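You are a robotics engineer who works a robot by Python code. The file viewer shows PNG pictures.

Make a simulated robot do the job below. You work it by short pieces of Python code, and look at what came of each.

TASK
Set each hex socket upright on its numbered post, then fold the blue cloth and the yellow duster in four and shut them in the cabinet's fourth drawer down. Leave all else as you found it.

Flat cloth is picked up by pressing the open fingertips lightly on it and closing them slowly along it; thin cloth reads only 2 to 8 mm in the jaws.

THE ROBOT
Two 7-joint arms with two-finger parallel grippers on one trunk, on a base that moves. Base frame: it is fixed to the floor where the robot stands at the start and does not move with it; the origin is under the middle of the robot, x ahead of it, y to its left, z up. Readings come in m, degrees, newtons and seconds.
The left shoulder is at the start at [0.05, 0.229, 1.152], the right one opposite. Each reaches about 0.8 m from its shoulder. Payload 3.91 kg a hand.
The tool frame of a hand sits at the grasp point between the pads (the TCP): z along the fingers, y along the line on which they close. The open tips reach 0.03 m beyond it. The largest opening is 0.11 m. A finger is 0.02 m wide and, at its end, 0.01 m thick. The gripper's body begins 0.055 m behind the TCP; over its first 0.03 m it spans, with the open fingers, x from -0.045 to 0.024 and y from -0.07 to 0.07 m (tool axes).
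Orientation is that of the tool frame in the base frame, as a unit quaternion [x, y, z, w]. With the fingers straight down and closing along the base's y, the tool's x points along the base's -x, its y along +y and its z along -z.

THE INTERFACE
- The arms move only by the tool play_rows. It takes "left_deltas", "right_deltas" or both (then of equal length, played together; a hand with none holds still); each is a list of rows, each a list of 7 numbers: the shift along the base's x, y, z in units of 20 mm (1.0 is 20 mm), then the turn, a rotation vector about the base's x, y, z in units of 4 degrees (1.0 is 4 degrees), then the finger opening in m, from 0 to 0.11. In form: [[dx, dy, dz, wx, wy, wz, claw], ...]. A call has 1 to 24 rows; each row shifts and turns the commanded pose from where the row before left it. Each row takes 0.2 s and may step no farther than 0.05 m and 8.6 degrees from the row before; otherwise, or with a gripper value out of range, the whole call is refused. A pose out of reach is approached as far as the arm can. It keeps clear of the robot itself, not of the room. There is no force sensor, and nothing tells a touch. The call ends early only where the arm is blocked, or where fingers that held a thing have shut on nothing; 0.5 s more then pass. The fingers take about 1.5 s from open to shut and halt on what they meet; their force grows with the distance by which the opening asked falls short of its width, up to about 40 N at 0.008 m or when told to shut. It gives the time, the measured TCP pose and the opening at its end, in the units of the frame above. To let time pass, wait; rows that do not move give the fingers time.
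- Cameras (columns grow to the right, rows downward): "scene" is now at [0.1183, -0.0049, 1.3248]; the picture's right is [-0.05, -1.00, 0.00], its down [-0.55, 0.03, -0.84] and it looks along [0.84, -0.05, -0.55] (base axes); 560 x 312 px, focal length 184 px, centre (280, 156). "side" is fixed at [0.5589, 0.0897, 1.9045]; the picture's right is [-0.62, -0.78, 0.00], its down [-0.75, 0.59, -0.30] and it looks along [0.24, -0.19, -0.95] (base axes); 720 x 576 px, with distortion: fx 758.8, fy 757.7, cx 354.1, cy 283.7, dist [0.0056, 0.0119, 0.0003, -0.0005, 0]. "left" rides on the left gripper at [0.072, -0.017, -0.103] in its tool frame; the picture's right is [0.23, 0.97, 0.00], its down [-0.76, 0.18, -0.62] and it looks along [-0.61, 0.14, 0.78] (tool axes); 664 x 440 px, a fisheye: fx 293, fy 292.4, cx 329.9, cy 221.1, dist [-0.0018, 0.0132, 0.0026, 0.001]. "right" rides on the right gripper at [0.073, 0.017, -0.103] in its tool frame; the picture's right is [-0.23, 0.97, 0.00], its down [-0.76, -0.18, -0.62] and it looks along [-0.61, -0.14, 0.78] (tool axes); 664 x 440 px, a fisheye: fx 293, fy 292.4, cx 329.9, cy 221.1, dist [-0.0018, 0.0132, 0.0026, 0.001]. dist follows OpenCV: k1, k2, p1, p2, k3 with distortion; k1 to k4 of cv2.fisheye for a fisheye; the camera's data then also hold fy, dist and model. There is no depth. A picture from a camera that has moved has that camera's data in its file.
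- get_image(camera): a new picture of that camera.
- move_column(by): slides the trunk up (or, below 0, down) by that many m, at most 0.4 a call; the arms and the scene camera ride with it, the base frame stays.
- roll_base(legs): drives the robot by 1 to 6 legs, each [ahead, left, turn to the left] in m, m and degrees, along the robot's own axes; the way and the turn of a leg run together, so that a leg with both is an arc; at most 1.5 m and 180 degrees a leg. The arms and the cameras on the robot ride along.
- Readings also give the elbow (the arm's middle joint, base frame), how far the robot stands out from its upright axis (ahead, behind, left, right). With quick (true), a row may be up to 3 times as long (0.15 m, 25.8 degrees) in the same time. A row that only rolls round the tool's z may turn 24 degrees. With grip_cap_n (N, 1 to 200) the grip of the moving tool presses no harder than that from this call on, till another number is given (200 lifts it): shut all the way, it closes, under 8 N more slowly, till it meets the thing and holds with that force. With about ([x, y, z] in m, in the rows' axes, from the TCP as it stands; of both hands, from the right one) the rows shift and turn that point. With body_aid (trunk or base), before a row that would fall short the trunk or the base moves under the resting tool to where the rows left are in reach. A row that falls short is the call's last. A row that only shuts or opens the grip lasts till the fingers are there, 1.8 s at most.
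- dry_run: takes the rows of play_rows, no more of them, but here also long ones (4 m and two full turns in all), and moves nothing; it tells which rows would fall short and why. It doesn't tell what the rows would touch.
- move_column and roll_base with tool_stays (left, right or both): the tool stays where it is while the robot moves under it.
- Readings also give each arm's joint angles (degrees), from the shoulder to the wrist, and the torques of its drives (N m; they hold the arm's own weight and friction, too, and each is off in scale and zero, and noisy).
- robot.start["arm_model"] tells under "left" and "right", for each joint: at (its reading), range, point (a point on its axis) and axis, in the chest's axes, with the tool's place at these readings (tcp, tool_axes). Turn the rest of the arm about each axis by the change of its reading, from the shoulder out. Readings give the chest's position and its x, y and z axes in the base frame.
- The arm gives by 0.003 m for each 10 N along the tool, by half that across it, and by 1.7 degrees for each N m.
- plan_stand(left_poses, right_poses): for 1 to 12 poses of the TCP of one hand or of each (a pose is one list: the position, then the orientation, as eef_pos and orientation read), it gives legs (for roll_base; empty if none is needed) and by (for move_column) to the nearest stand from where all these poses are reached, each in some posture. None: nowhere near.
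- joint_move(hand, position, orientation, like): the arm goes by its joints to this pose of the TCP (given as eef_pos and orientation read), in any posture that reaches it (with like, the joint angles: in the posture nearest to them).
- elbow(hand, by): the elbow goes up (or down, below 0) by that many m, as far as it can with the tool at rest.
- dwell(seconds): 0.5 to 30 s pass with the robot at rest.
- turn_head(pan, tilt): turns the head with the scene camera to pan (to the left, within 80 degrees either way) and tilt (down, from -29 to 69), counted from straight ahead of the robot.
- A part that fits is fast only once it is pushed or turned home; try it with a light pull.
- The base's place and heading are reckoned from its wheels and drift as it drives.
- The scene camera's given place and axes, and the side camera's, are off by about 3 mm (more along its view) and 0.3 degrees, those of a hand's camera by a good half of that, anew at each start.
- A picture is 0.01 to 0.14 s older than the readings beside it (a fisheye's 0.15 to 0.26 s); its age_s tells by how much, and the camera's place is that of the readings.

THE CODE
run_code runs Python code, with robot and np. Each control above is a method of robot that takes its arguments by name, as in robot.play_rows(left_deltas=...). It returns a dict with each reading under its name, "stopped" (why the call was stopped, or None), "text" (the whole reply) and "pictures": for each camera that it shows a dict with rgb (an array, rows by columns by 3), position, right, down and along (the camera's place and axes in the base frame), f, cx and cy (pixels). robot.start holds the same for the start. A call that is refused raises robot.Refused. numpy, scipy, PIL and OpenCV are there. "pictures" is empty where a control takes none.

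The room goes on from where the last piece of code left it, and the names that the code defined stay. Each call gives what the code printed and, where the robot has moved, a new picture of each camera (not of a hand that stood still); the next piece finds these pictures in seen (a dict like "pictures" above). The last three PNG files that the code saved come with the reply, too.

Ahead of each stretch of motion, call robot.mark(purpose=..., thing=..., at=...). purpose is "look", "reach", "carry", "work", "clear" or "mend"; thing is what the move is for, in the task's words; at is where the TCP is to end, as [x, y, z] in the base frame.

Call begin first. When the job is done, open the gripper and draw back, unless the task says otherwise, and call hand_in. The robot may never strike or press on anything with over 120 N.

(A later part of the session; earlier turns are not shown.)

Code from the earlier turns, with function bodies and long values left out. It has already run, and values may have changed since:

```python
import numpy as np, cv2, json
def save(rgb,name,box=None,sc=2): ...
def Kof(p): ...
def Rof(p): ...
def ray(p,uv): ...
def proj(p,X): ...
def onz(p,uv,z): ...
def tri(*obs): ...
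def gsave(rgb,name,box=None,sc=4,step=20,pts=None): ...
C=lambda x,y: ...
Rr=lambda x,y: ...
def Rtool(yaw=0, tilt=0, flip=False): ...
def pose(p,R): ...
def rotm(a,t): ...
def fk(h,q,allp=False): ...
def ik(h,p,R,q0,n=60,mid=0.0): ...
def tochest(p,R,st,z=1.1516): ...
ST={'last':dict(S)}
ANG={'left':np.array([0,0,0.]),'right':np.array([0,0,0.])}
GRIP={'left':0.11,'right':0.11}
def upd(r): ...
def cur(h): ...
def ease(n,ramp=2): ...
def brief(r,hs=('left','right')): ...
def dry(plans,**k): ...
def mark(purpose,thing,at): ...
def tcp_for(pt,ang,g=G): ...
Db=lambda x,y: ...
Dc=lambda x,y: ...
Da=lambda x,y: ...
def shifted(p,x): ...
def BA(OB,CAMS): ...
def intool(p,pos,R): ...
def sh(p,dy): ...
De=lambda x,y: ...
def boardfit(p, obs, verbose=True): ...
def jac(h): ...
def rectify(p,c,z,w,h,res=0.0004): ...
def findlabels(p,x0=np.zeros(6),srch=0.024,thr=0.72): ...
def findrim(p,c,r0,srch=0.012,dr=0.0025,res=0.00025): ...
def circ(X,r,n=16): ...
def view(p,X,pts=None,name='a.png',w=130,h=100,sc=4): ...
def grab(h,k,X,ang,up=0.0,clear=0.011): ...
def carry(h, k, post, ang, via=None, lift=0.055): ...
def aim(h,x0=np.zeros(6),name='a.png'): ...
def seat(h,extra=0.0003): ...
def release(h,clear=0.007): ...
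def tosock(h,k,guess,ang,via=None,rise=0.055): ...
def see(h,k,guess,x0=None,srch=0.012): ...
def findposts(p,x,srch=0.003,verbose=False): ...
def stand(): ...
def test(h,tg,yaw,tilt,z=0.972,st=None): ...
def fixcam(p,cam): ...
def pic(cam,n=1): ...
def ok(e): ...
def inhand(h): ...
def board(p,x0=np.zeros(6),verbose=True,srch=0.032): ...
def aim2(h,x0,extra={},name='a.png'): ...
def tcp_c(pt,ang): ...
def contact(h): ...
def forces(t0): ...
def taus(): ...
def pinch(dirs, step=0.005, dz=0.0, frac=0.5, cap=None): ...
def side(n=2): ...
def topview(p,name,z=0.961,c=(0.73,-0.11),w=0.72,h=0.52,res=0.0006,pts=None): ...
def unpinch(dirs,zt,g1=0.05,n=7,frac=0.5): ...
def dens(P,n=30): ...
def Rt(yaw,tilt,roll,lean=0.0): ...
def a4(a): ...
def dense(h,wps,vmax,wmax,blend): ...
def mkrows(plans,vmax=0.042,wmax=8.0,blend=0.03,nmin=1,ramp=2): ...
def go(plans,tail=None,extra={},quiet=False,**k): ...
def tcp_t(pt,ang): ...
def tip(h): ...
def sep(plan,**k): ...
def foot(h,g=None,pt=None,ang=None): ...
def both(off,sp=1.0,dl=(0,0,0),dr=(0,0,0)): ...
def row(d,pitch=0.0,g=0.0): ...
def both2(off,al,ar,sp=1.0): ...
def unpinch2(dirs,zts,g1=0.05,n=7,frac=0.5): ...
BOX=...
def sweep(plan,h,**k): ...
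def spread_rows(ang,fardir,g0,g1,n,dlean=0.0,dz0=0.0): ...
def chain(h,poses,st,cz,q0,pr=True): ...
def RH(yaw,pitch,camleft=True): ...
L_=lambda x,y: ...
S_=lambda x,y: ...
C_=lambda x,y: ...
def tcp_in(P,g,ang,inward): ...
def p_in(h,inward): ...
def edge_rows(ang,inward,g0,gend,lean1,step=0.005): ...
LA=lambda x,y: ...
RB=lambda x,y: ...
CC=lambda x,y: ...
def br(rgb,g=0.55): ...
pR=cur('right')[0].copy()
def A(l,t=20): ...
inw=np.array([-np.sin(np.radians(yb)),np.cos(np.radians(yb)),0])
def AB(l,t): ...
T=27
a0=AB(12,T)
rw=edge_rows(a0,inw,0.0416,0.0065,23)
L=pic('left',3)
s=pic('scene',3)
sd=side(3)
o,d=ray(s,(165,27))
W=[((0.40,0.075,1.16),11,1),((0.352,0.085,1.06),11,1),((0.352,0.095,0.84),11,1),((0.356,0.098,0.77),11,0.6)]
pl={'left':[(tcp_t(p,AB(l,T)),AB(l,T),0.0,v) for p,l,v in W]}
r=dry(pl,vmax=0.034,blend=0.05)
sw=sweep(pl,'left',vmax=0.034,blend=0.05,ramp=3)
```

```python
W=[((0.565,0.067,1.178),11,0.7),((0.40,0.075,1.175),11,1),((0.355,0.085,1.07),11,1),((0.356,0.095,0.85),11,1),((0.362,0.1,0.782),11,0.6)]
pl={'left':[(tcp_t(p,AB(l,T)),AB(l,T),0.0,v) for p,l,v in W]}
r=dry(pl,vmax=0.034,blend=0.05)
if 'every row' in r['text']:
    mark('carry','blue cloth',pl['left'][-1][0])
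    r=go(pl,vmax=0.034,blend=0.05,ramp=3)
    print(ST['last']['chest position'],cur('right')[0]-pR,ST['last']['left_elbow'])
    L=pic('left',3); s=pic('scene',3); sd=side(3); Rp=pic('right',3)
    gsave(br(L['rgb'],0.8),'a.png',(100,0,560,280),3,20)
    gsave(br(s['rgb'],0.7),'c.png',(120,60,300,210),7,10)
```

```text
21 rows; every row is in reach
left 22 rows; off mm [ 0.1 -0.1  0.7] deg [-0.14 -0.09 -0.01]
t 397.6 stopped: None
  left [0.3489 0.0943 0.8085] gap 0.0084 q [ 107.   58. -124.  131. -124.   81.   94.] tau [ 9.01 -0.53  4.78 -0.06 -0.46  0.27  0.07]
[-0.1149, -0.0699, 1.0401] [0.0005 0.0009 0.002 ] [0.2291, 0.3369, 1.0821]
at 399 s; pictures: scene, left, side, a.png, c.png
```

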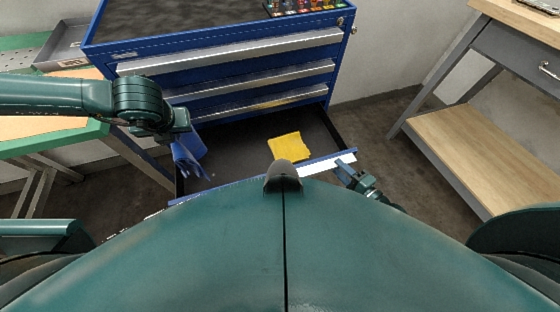

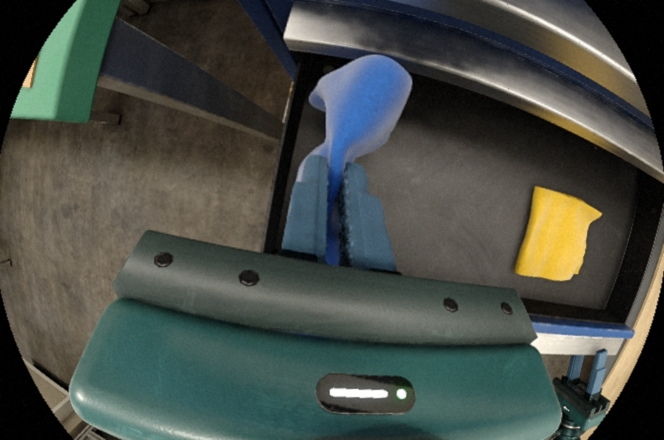

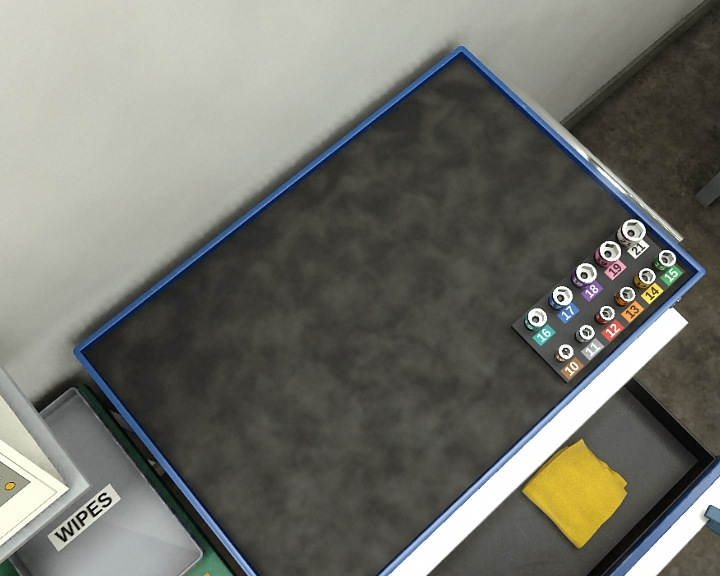

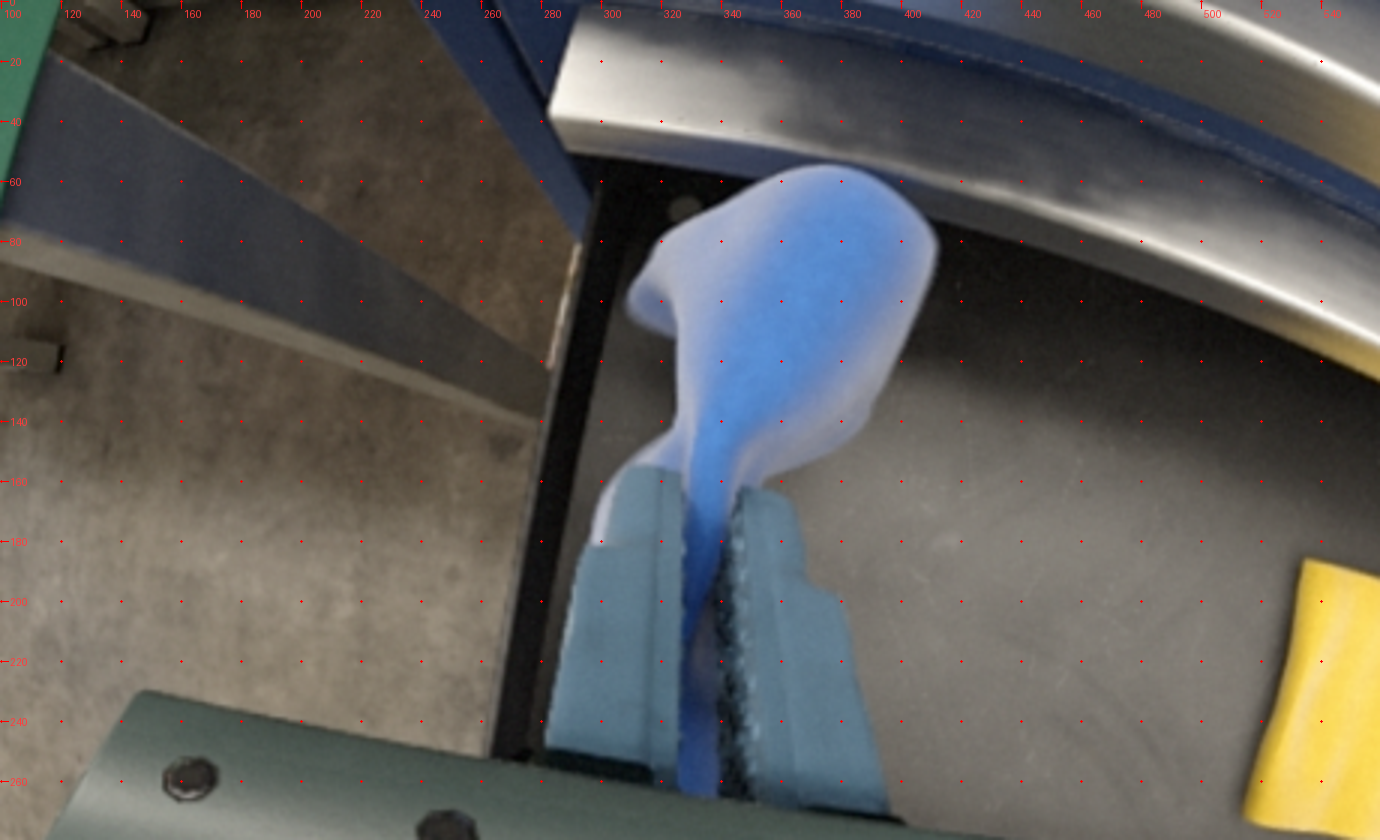

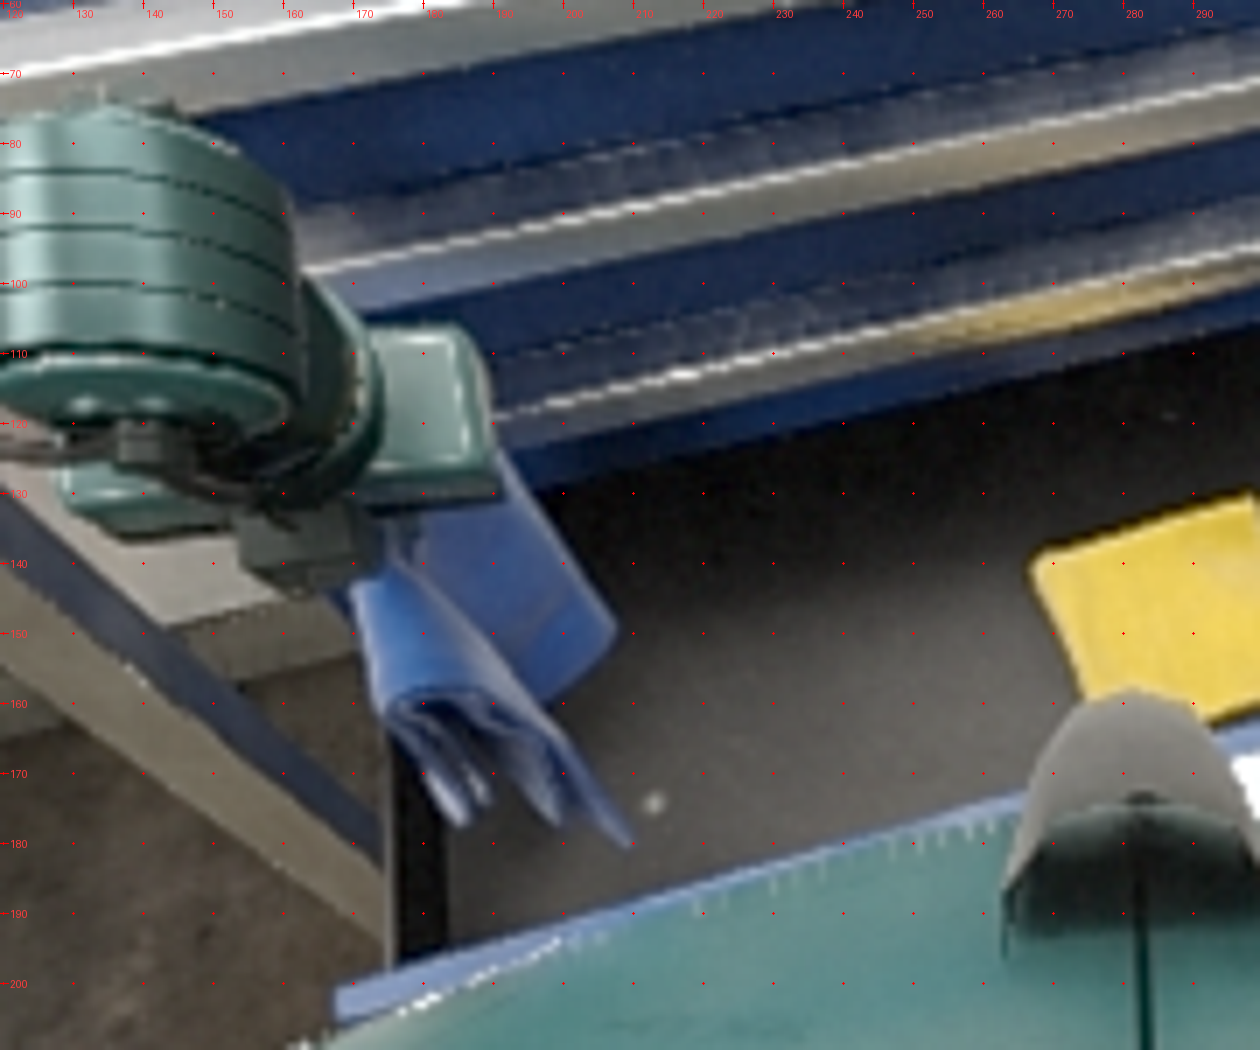

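```python
t1=np.array([0.5856,0.0654,1.1536]); t2=tip('left'); print(t2)
s1=dict(s); s1['position']=np.array(s['position'])+(t2-t1)
for nm,u1,u2 in (('bottom',(165.5,27.5),(209.7,180.7)),('2nd',(153,23),(199.5,177.3)),('3rd',(133.5,12),(189.5,174.5)),('top',(125,4.5),(185.5,177.5)),('3rd/top swapped',(133.5,12),(185.5,177.5))):
    X,e=tri((s1,u1),(s,u2)); print(nm,X.round(3),(X-t2).round(3),e.round(4))
print('far bottom corner',tri((s,(207.5,149.5)),(L,(386,142))))
print(L['position'])
```

```text
[0.3621 0.0998 0.7827]
bottom [0.295 0.067 0.6  ] [-0.067 -0.033 -0.183] [0.0012 0.0012]
2nd [0.315 0.096 0.605] [-0.047 -0.003 -0.178] [0.0011 0.0011]
3rd [0.321 0.123 0.627] [-0.041  0.023 -0.156] [0.0016 0.0016]
top [0.301 0.126 0.648] [-0.061  0.026 -0.135] [0.0001 0.0001]
3rd/top swapped [0.311 0.127 0.631] [-0.051  0.027 -0.151] [0.0054 0.0054]
far bottom corner (array([0.4058, 0.0612, 0.6256]), array([0.0041, 0.0041]))
[0.3657 0.0896 0.938 ]
at 399 s; pictures: none, as the robot has not moved
```

```python
W=[((0.364,0.098,0.752),13),((0.368,0.045,0.738),18),((0.371,0.0,0.714),22),((0.373,-0.025,0.692),24)]
pl={'left':[(tcp_t(p,AB(l,T)),AB(l,T),0.0) for p,l in W]}
r=dry(pl,vmax=0.016,blend=0.015)
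if 'every row' in r['text']:
    mark('carry','blue cloth',tcp_t((0.378,-0.1,0.587),AB(26,T)))
    r=go(pl,vmax=0.016,blend=0.015,ramp=2)
    L=pic('left',3); s=pic('scene',3); sd=side(3)
    gsave(br(L['rgb'],0.8),'a.png',(100,0,560,280),3,20)
    gsave(br(s['rgb'],0.7),'c.png',(150,80,320,210),8,10)
```

```text
13 rows; every row is in reach
left 13 rows; off mm [-0.8  0.1 -0.5] deg [ 0.13  0.23 -0.07]
t 402.0 stopped: None
  left [ 0.3593 -0.0362  0.7155] gap 0.0084 q [  89.   20. -121.  103. -120.   89.  103.] tau [13.22  0.57  4.81 -0.48 -0.19  0.66  0.02]
at 403 s; pictures: scene, left, side, a.png, c.png
```

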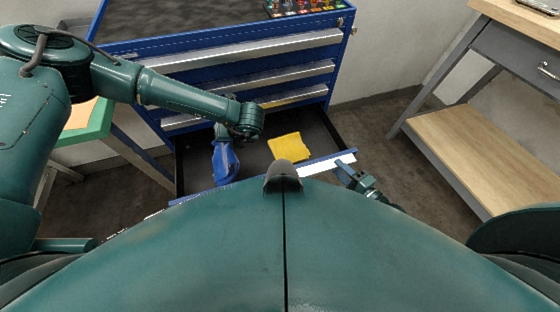

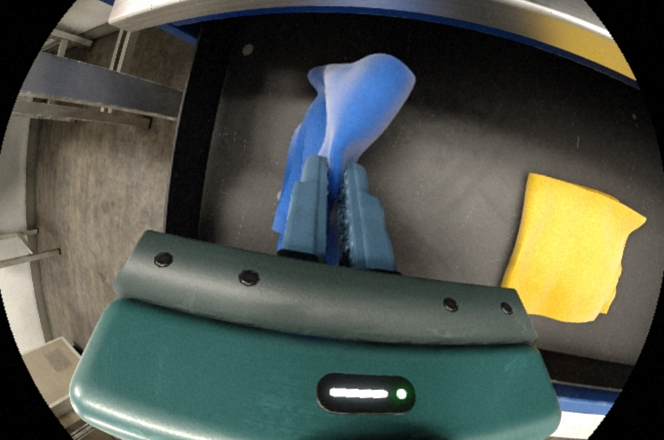

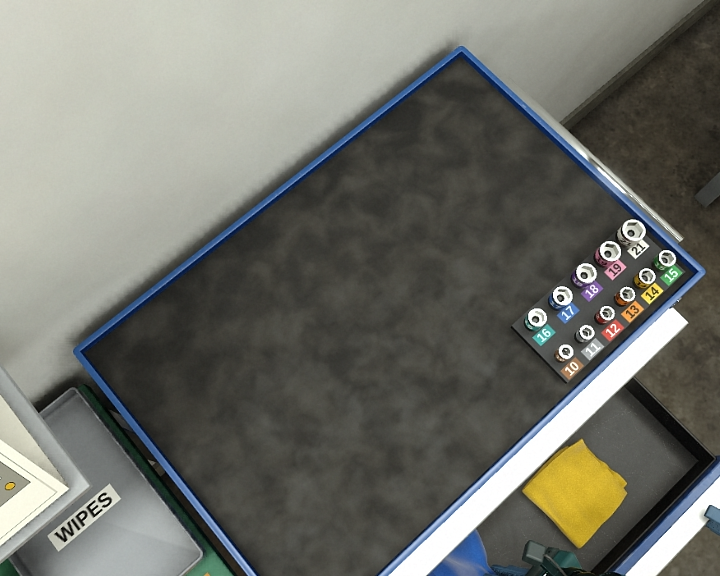

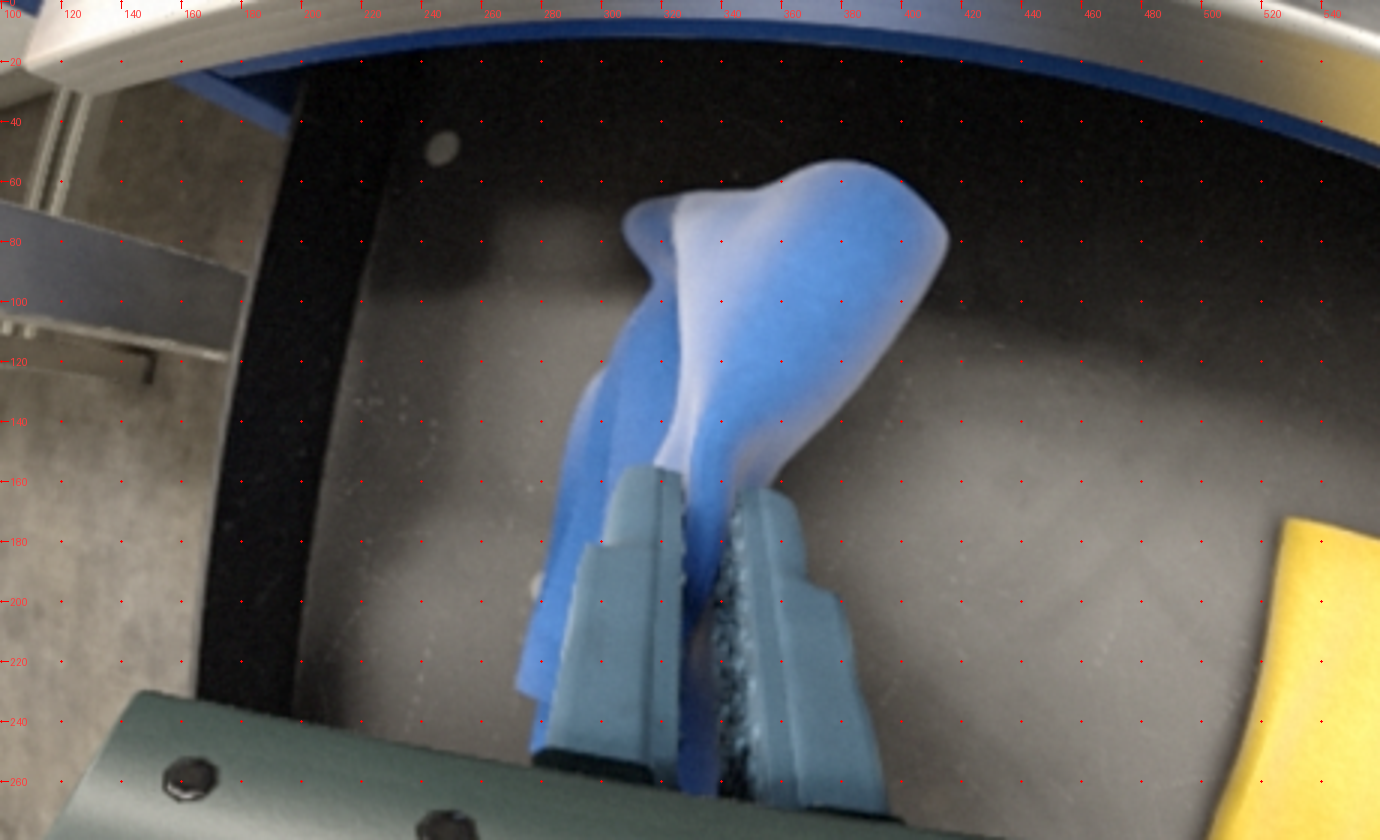

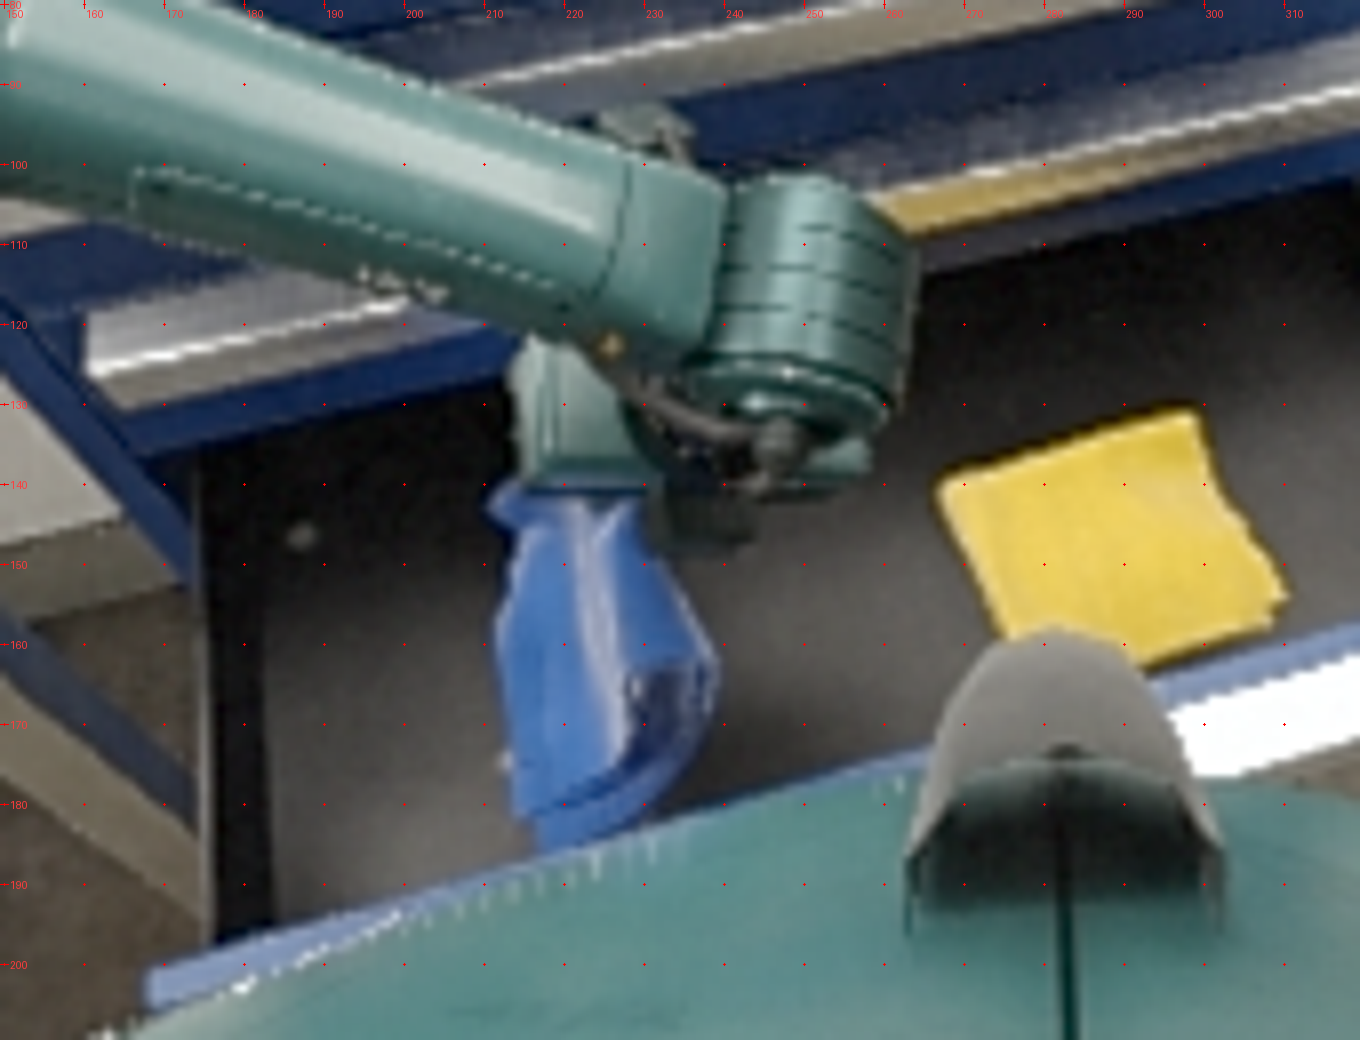

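```python
for uv in ((272,228),(277,250),(288,150),(298,125),(306,112),(320,90)): print(uv,onz(L,uv,0.576).round(3))
print('flare',tri((L,(308,75)),(s,(210.5,143))))
aF=AB(27,T); E=np.array([0.377,-0.097,0.588])
P=tcp_t(E,aF)+BOX@Rt(*aF).T; print(P.round(3))
W=[((0.375,-0.06,0.657),27),((0.377,-0.091,0.619),29),(E,27)]
pl={'left':[(tcp_t(p,AB(l,T)),AB(l,T),0.0) for p,l in W]}
r=dry(pl,vmax=0.016,blend=0.015)
```

```text
(272, 228) [0.297 0.061 0.576]
(277, 250) [0.276 0.05  0.576]
(288, 150) [0.379 0.062 0.576]
(298, 125) [0.406 0.058 0.576]
(306, 112) [0.42  0.053 0.576]
(320, 90) [0.445 0.045 0.576]
flare (array([0.451 , 0.0488, 0.606 ]), array([0.0021, 0.0021]))
[[ 0.316 -0.067  0.677]
 [ 0.29  -0.092  0.725]
 [ 0.321 -0.191  0.614]
 [ 0.295 -0.217  0.661]
 [ 0.359 -0.075  0.697]
 [ 0.333 -0.1    0.744]
 [ 0.364 -0.199  0.633]
 [ 0.338 -0.225  0.681]
 [ 0.299 -0.103  0.648]
 [ 0.286 -0.116  0.672]
 [ 0.301 -0.148  0.626]
 [ 0.288 -0.16   0.649]]
11 rows; every row is in reach
at 403 s; pictures: scene, side
```

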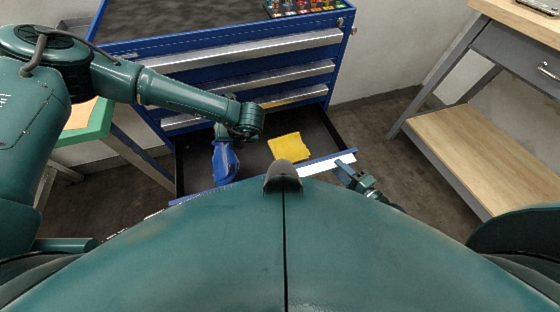

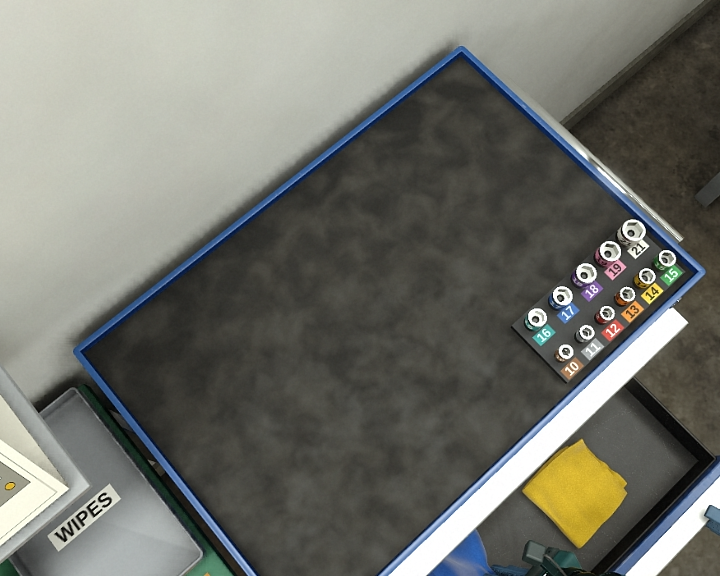

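```python
W=[((0.373,-0.06,0.657),27),((0.374,-0.092,0.619),29),((0.374,-0.097,0.588),28)]
pl={'left':[(tcp_t(p,AB(l,T)),AB(l,T),0.0) for p,l in W]}
mark('carry','blue cloth',pl['left'][-1][0])
r=go(pl,vmax=0.016,blend=0.015,ramp=2); print(tip('left'))
L=pic('left',3); s=pic('scene',3); sd=side(3)
gsave(br(L['rgb'],0.8),'a.png',(100,0,560,280),3,20)
gsave(br(s['rgb'],0.7),'c.png',(150,80,320,210),8,10)
```

```text
left 11 rows; off mm [ 0.5  0.3 -0.1] deg [-0.22 -0.29 -0.14]
t 405.3 stopped: None
  left [ 0.3617 -0.1096  0.6111] gap 0.0084 q [  73.    1. -123.   72. -122.   84.   98.] tau [13.99 -0.28  3.91 -0.08 -0.16  0.62  0.04]
[ 0.3747 -0.0968  0.5879]
at 405 s; pictures: scene, left, side, a.png, c.png
```

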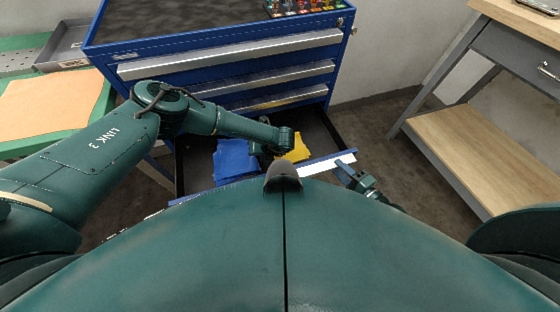

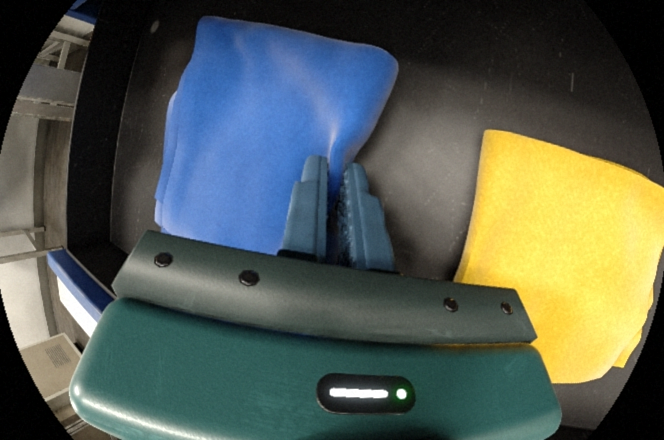

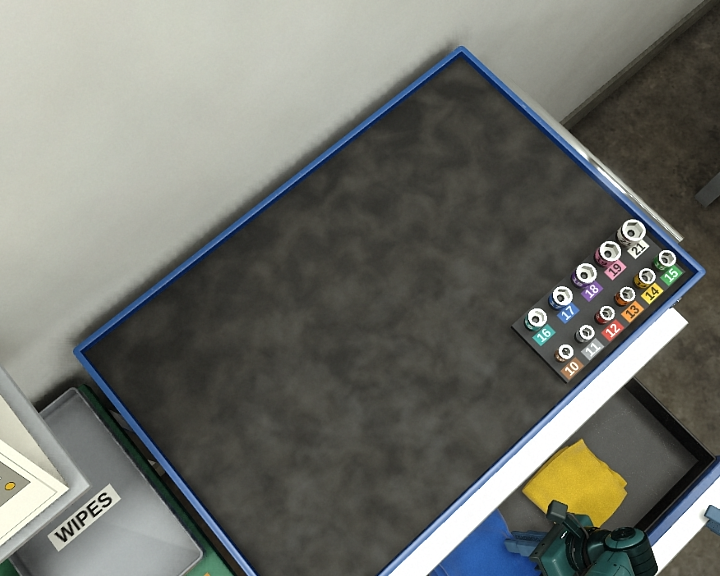

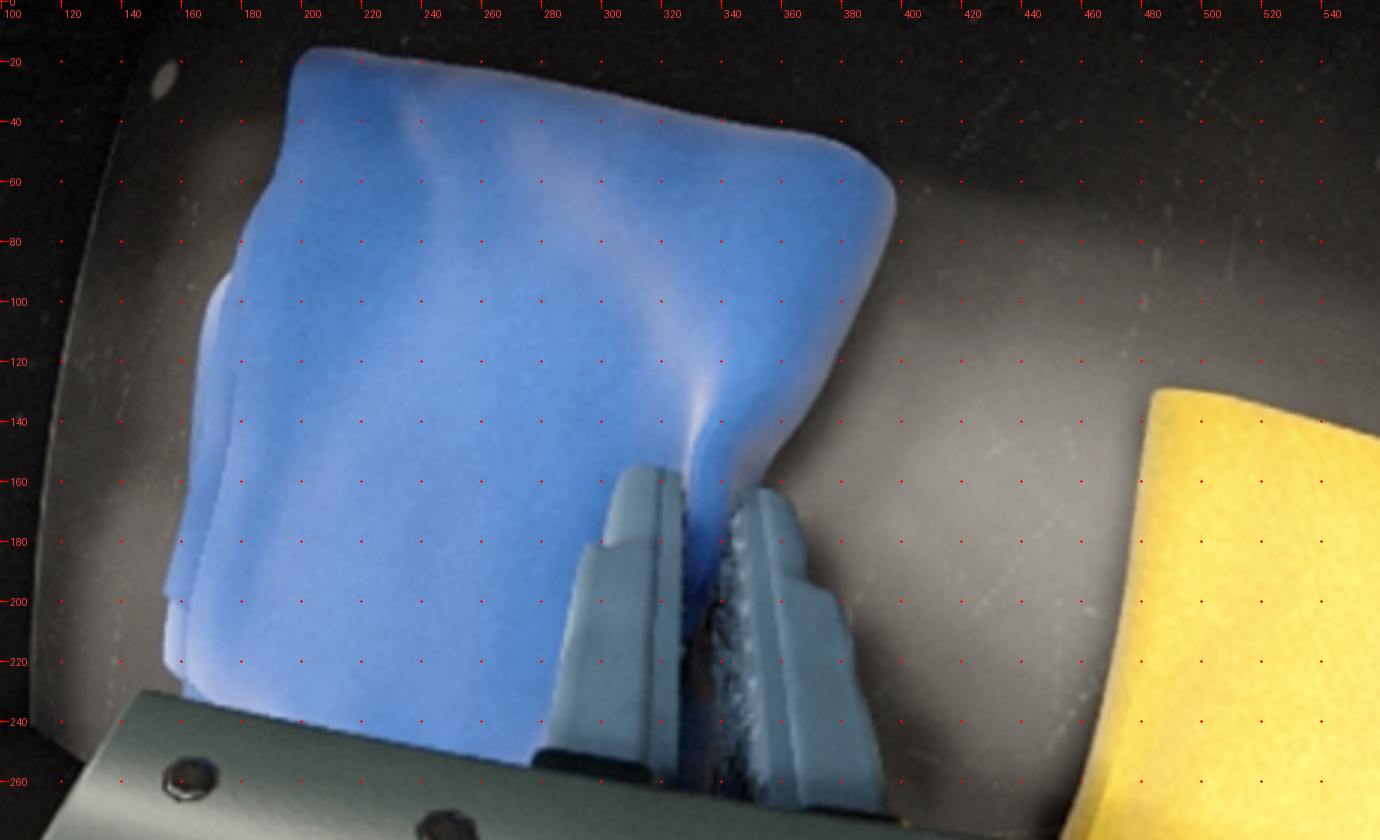

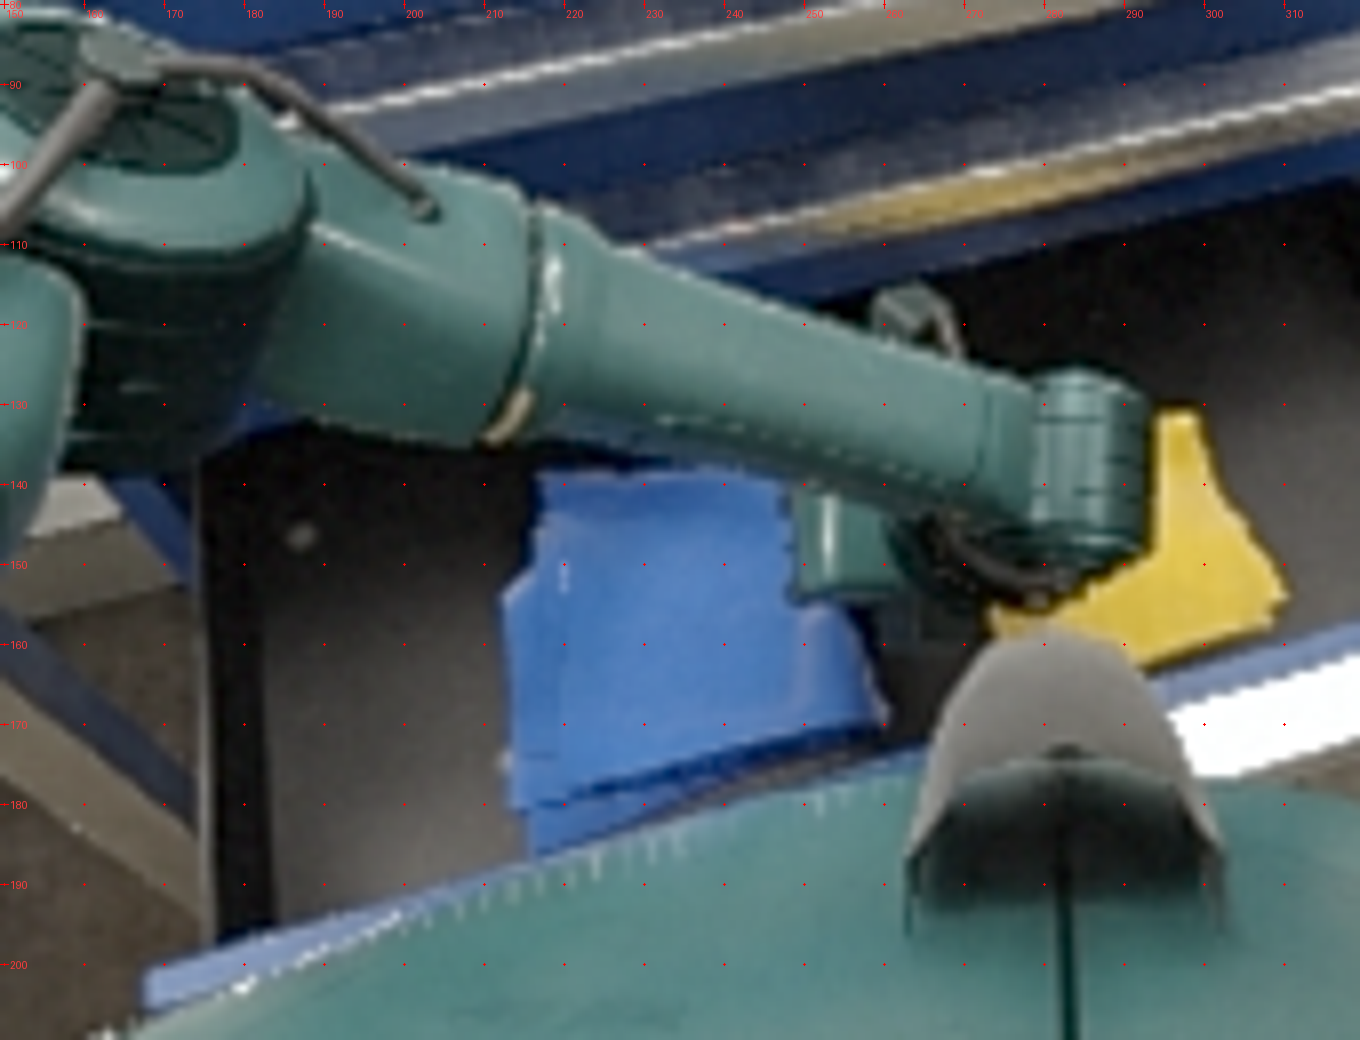

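```python
L=pic('left',8); s=pic('scene',10)
print('top far-left corner',tri((L,(200,18)),(s,(217,139))))
print('lower bend',tri((L,(168,102)),(s,(212.5,154))))
for uv in ((155,197),(162,160),(166,110),(176,91),(190,60),(198,20)): print(uv,onz(L,uv,0.582).round(3))
gsave(br(L['rgb'],0.8),'a.png',(135,0,275,140),8,10)
topview(L,'b.png',0.585,(0.37,-0.04),0.3,0.26,0.0003)
gsave(br(s['rgb'],0.7),'c.png',(200,130,265,192),16,5)
```

```text
top far-left corner (array([0.4643, 0.0246, 0.6057]), array([0.0011, 0.0011]))
lower bend (array([0.4022, 0.0477, 0.5973]), array([0.0033, 0.0033]))
(155, 197) [0.32  0.06  0.582]
(162, 160) [0.353 0.057 0.582]
(166, 110) [0.395 0.066 0.582]
(176, 91) [0.412 0.058 0.582]
(190, 60) [0.439 0.05  0.582]
(198, 20) [0.477 0.058 0.582]
at 405 s; pictures: a.png, b.png, c.png
```

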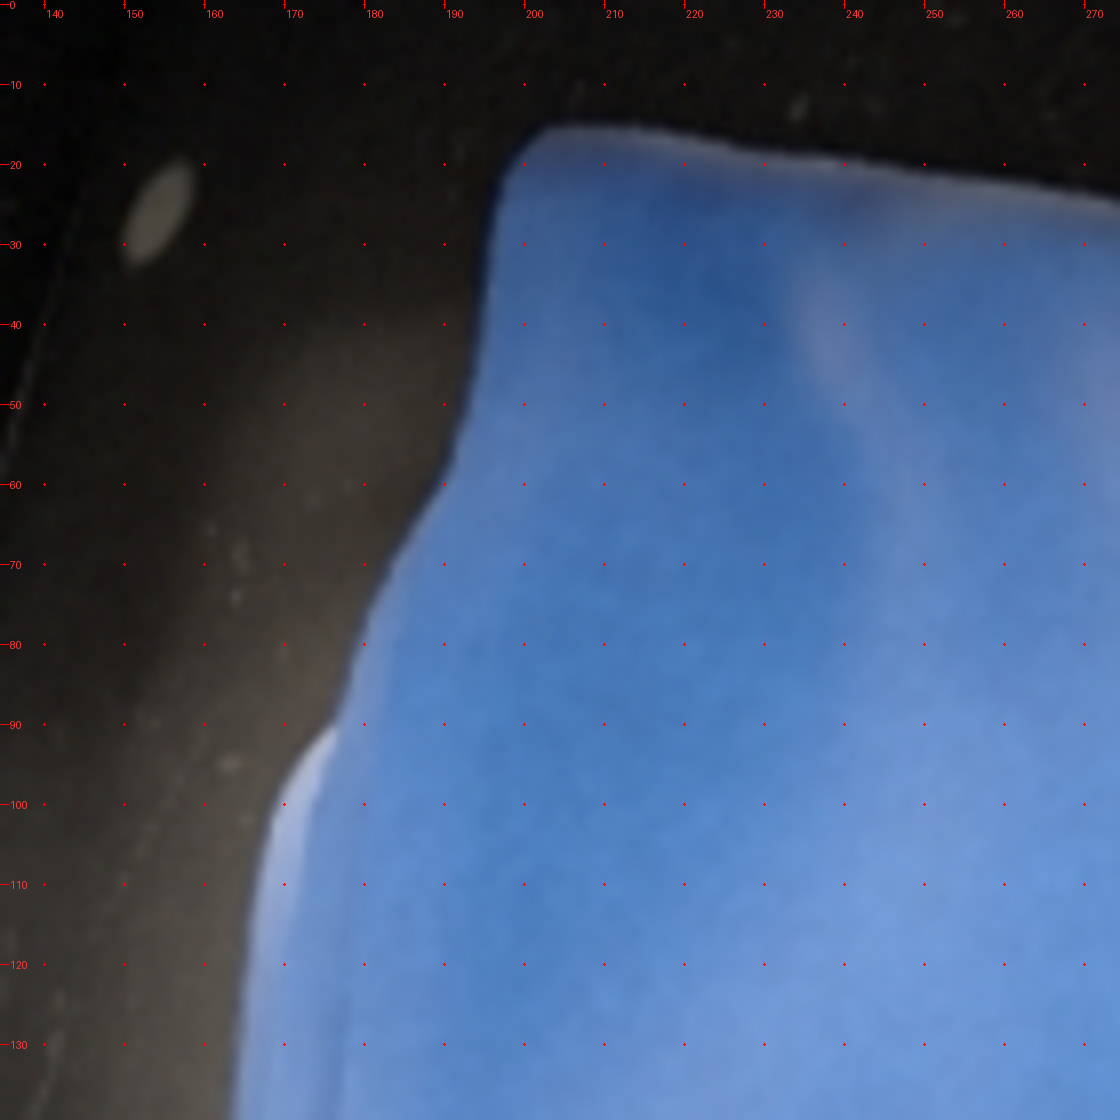

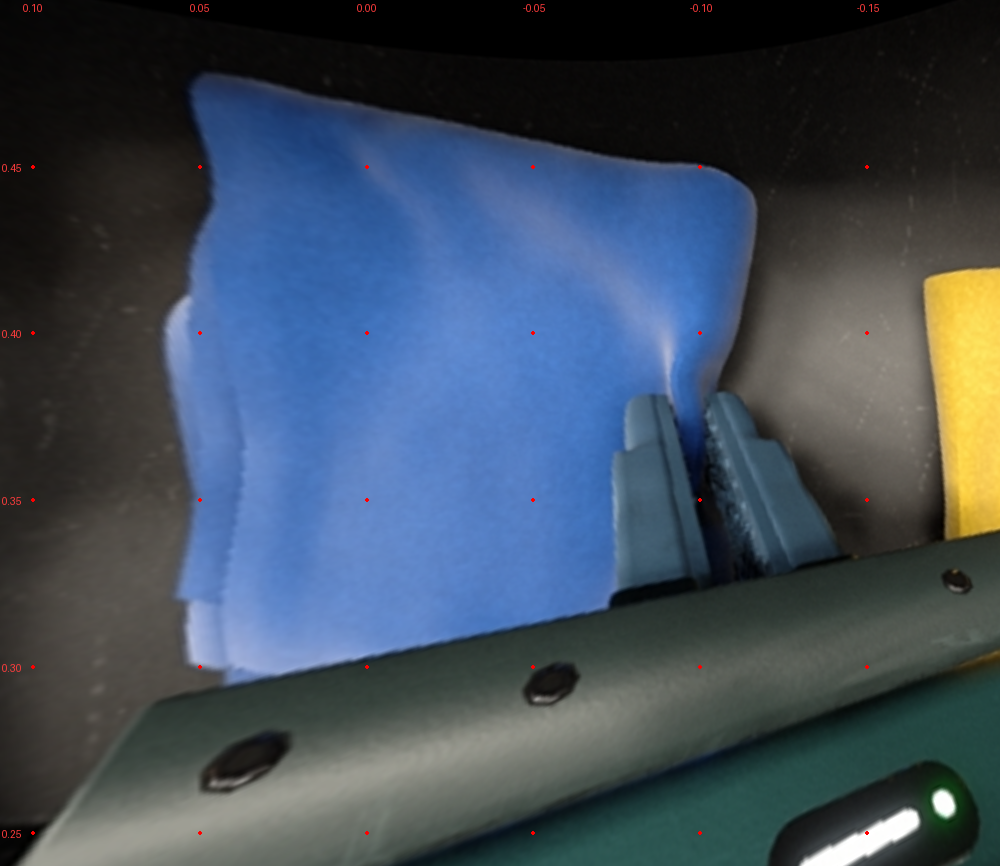

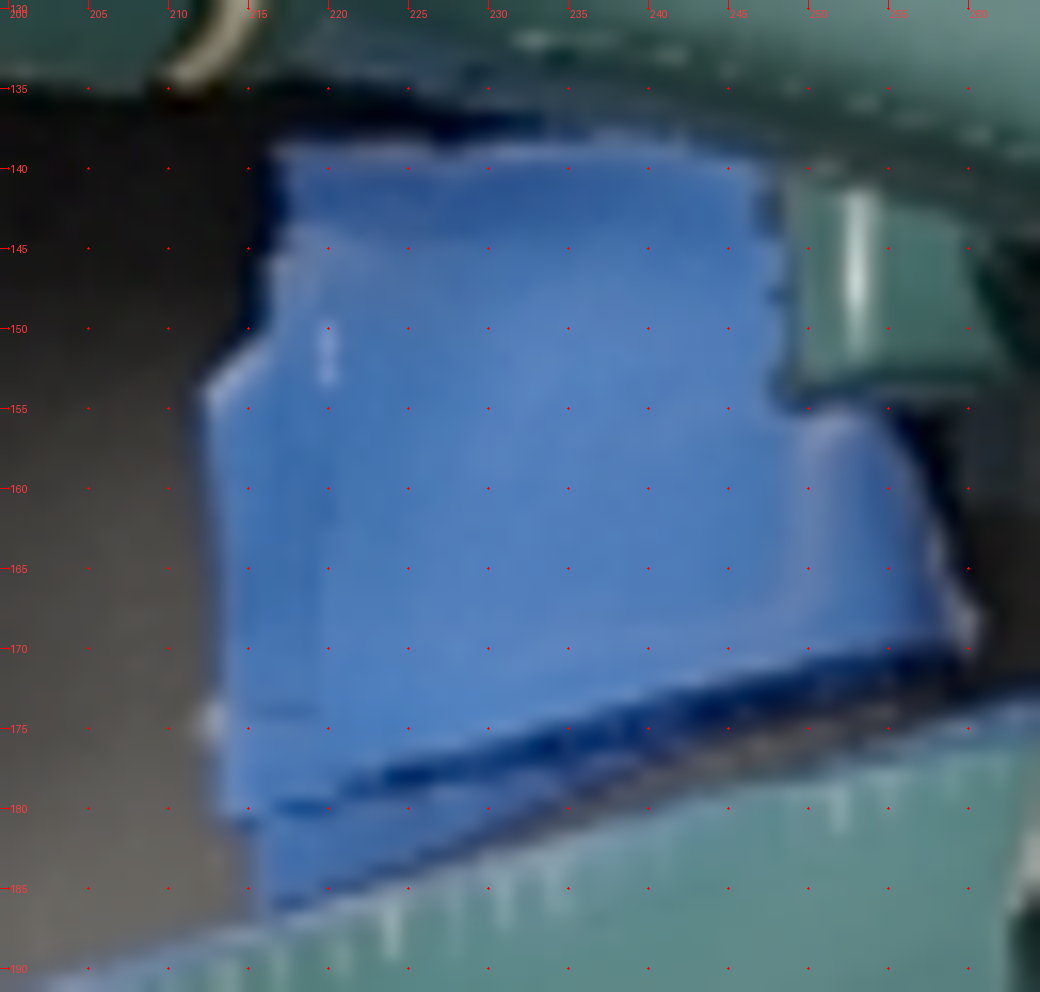

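```python
W=[((0.374,-0.085,0.635),27),((0.37,-0.035,0.705),23),((0.364,0.03,0.772),19),((0.36,0.112,0.772),18)]
pl={'left':[(tcp_t(p,AB(l,T)),AB(l,T),0.0) for p,l in W]}
r=dry(pl,vmax=0.026,blend=0.025)
if 'every row' in r['text']:
    mark('mend','blue cloth',pl['left'][-1][0])
    r=go(pl,vmax=0.026,blend=0.025,ramp=3); print(tip('left'))
    L=pic('left',3); s=pic('scene',4)
    gsave(br(L['rgb'],0.8),'a.png',(100,0,560,280),3,20)
    gsave(br(s['rgb'],0.7),'c.png',(140,100,250,205),10,10)
```

```text
14 rows; every row is in reach
left 15 rows; off mm [0.  0.2 0. ] deg [0.22 0.25 0.04]
t 408.8 stopped: None
  left [0.347  0.1035 0.797 ] gap 0.0084 q [ 105.   54. -126.  130. -124.   86.   94.] tau [ 9.28 -1.19  5.02  0.12 -0.33  0.45  0.09]
[0.3599 0.1123 0.772 ]
at 410 s; pictures: scene, left, side, a.png, c.png
```

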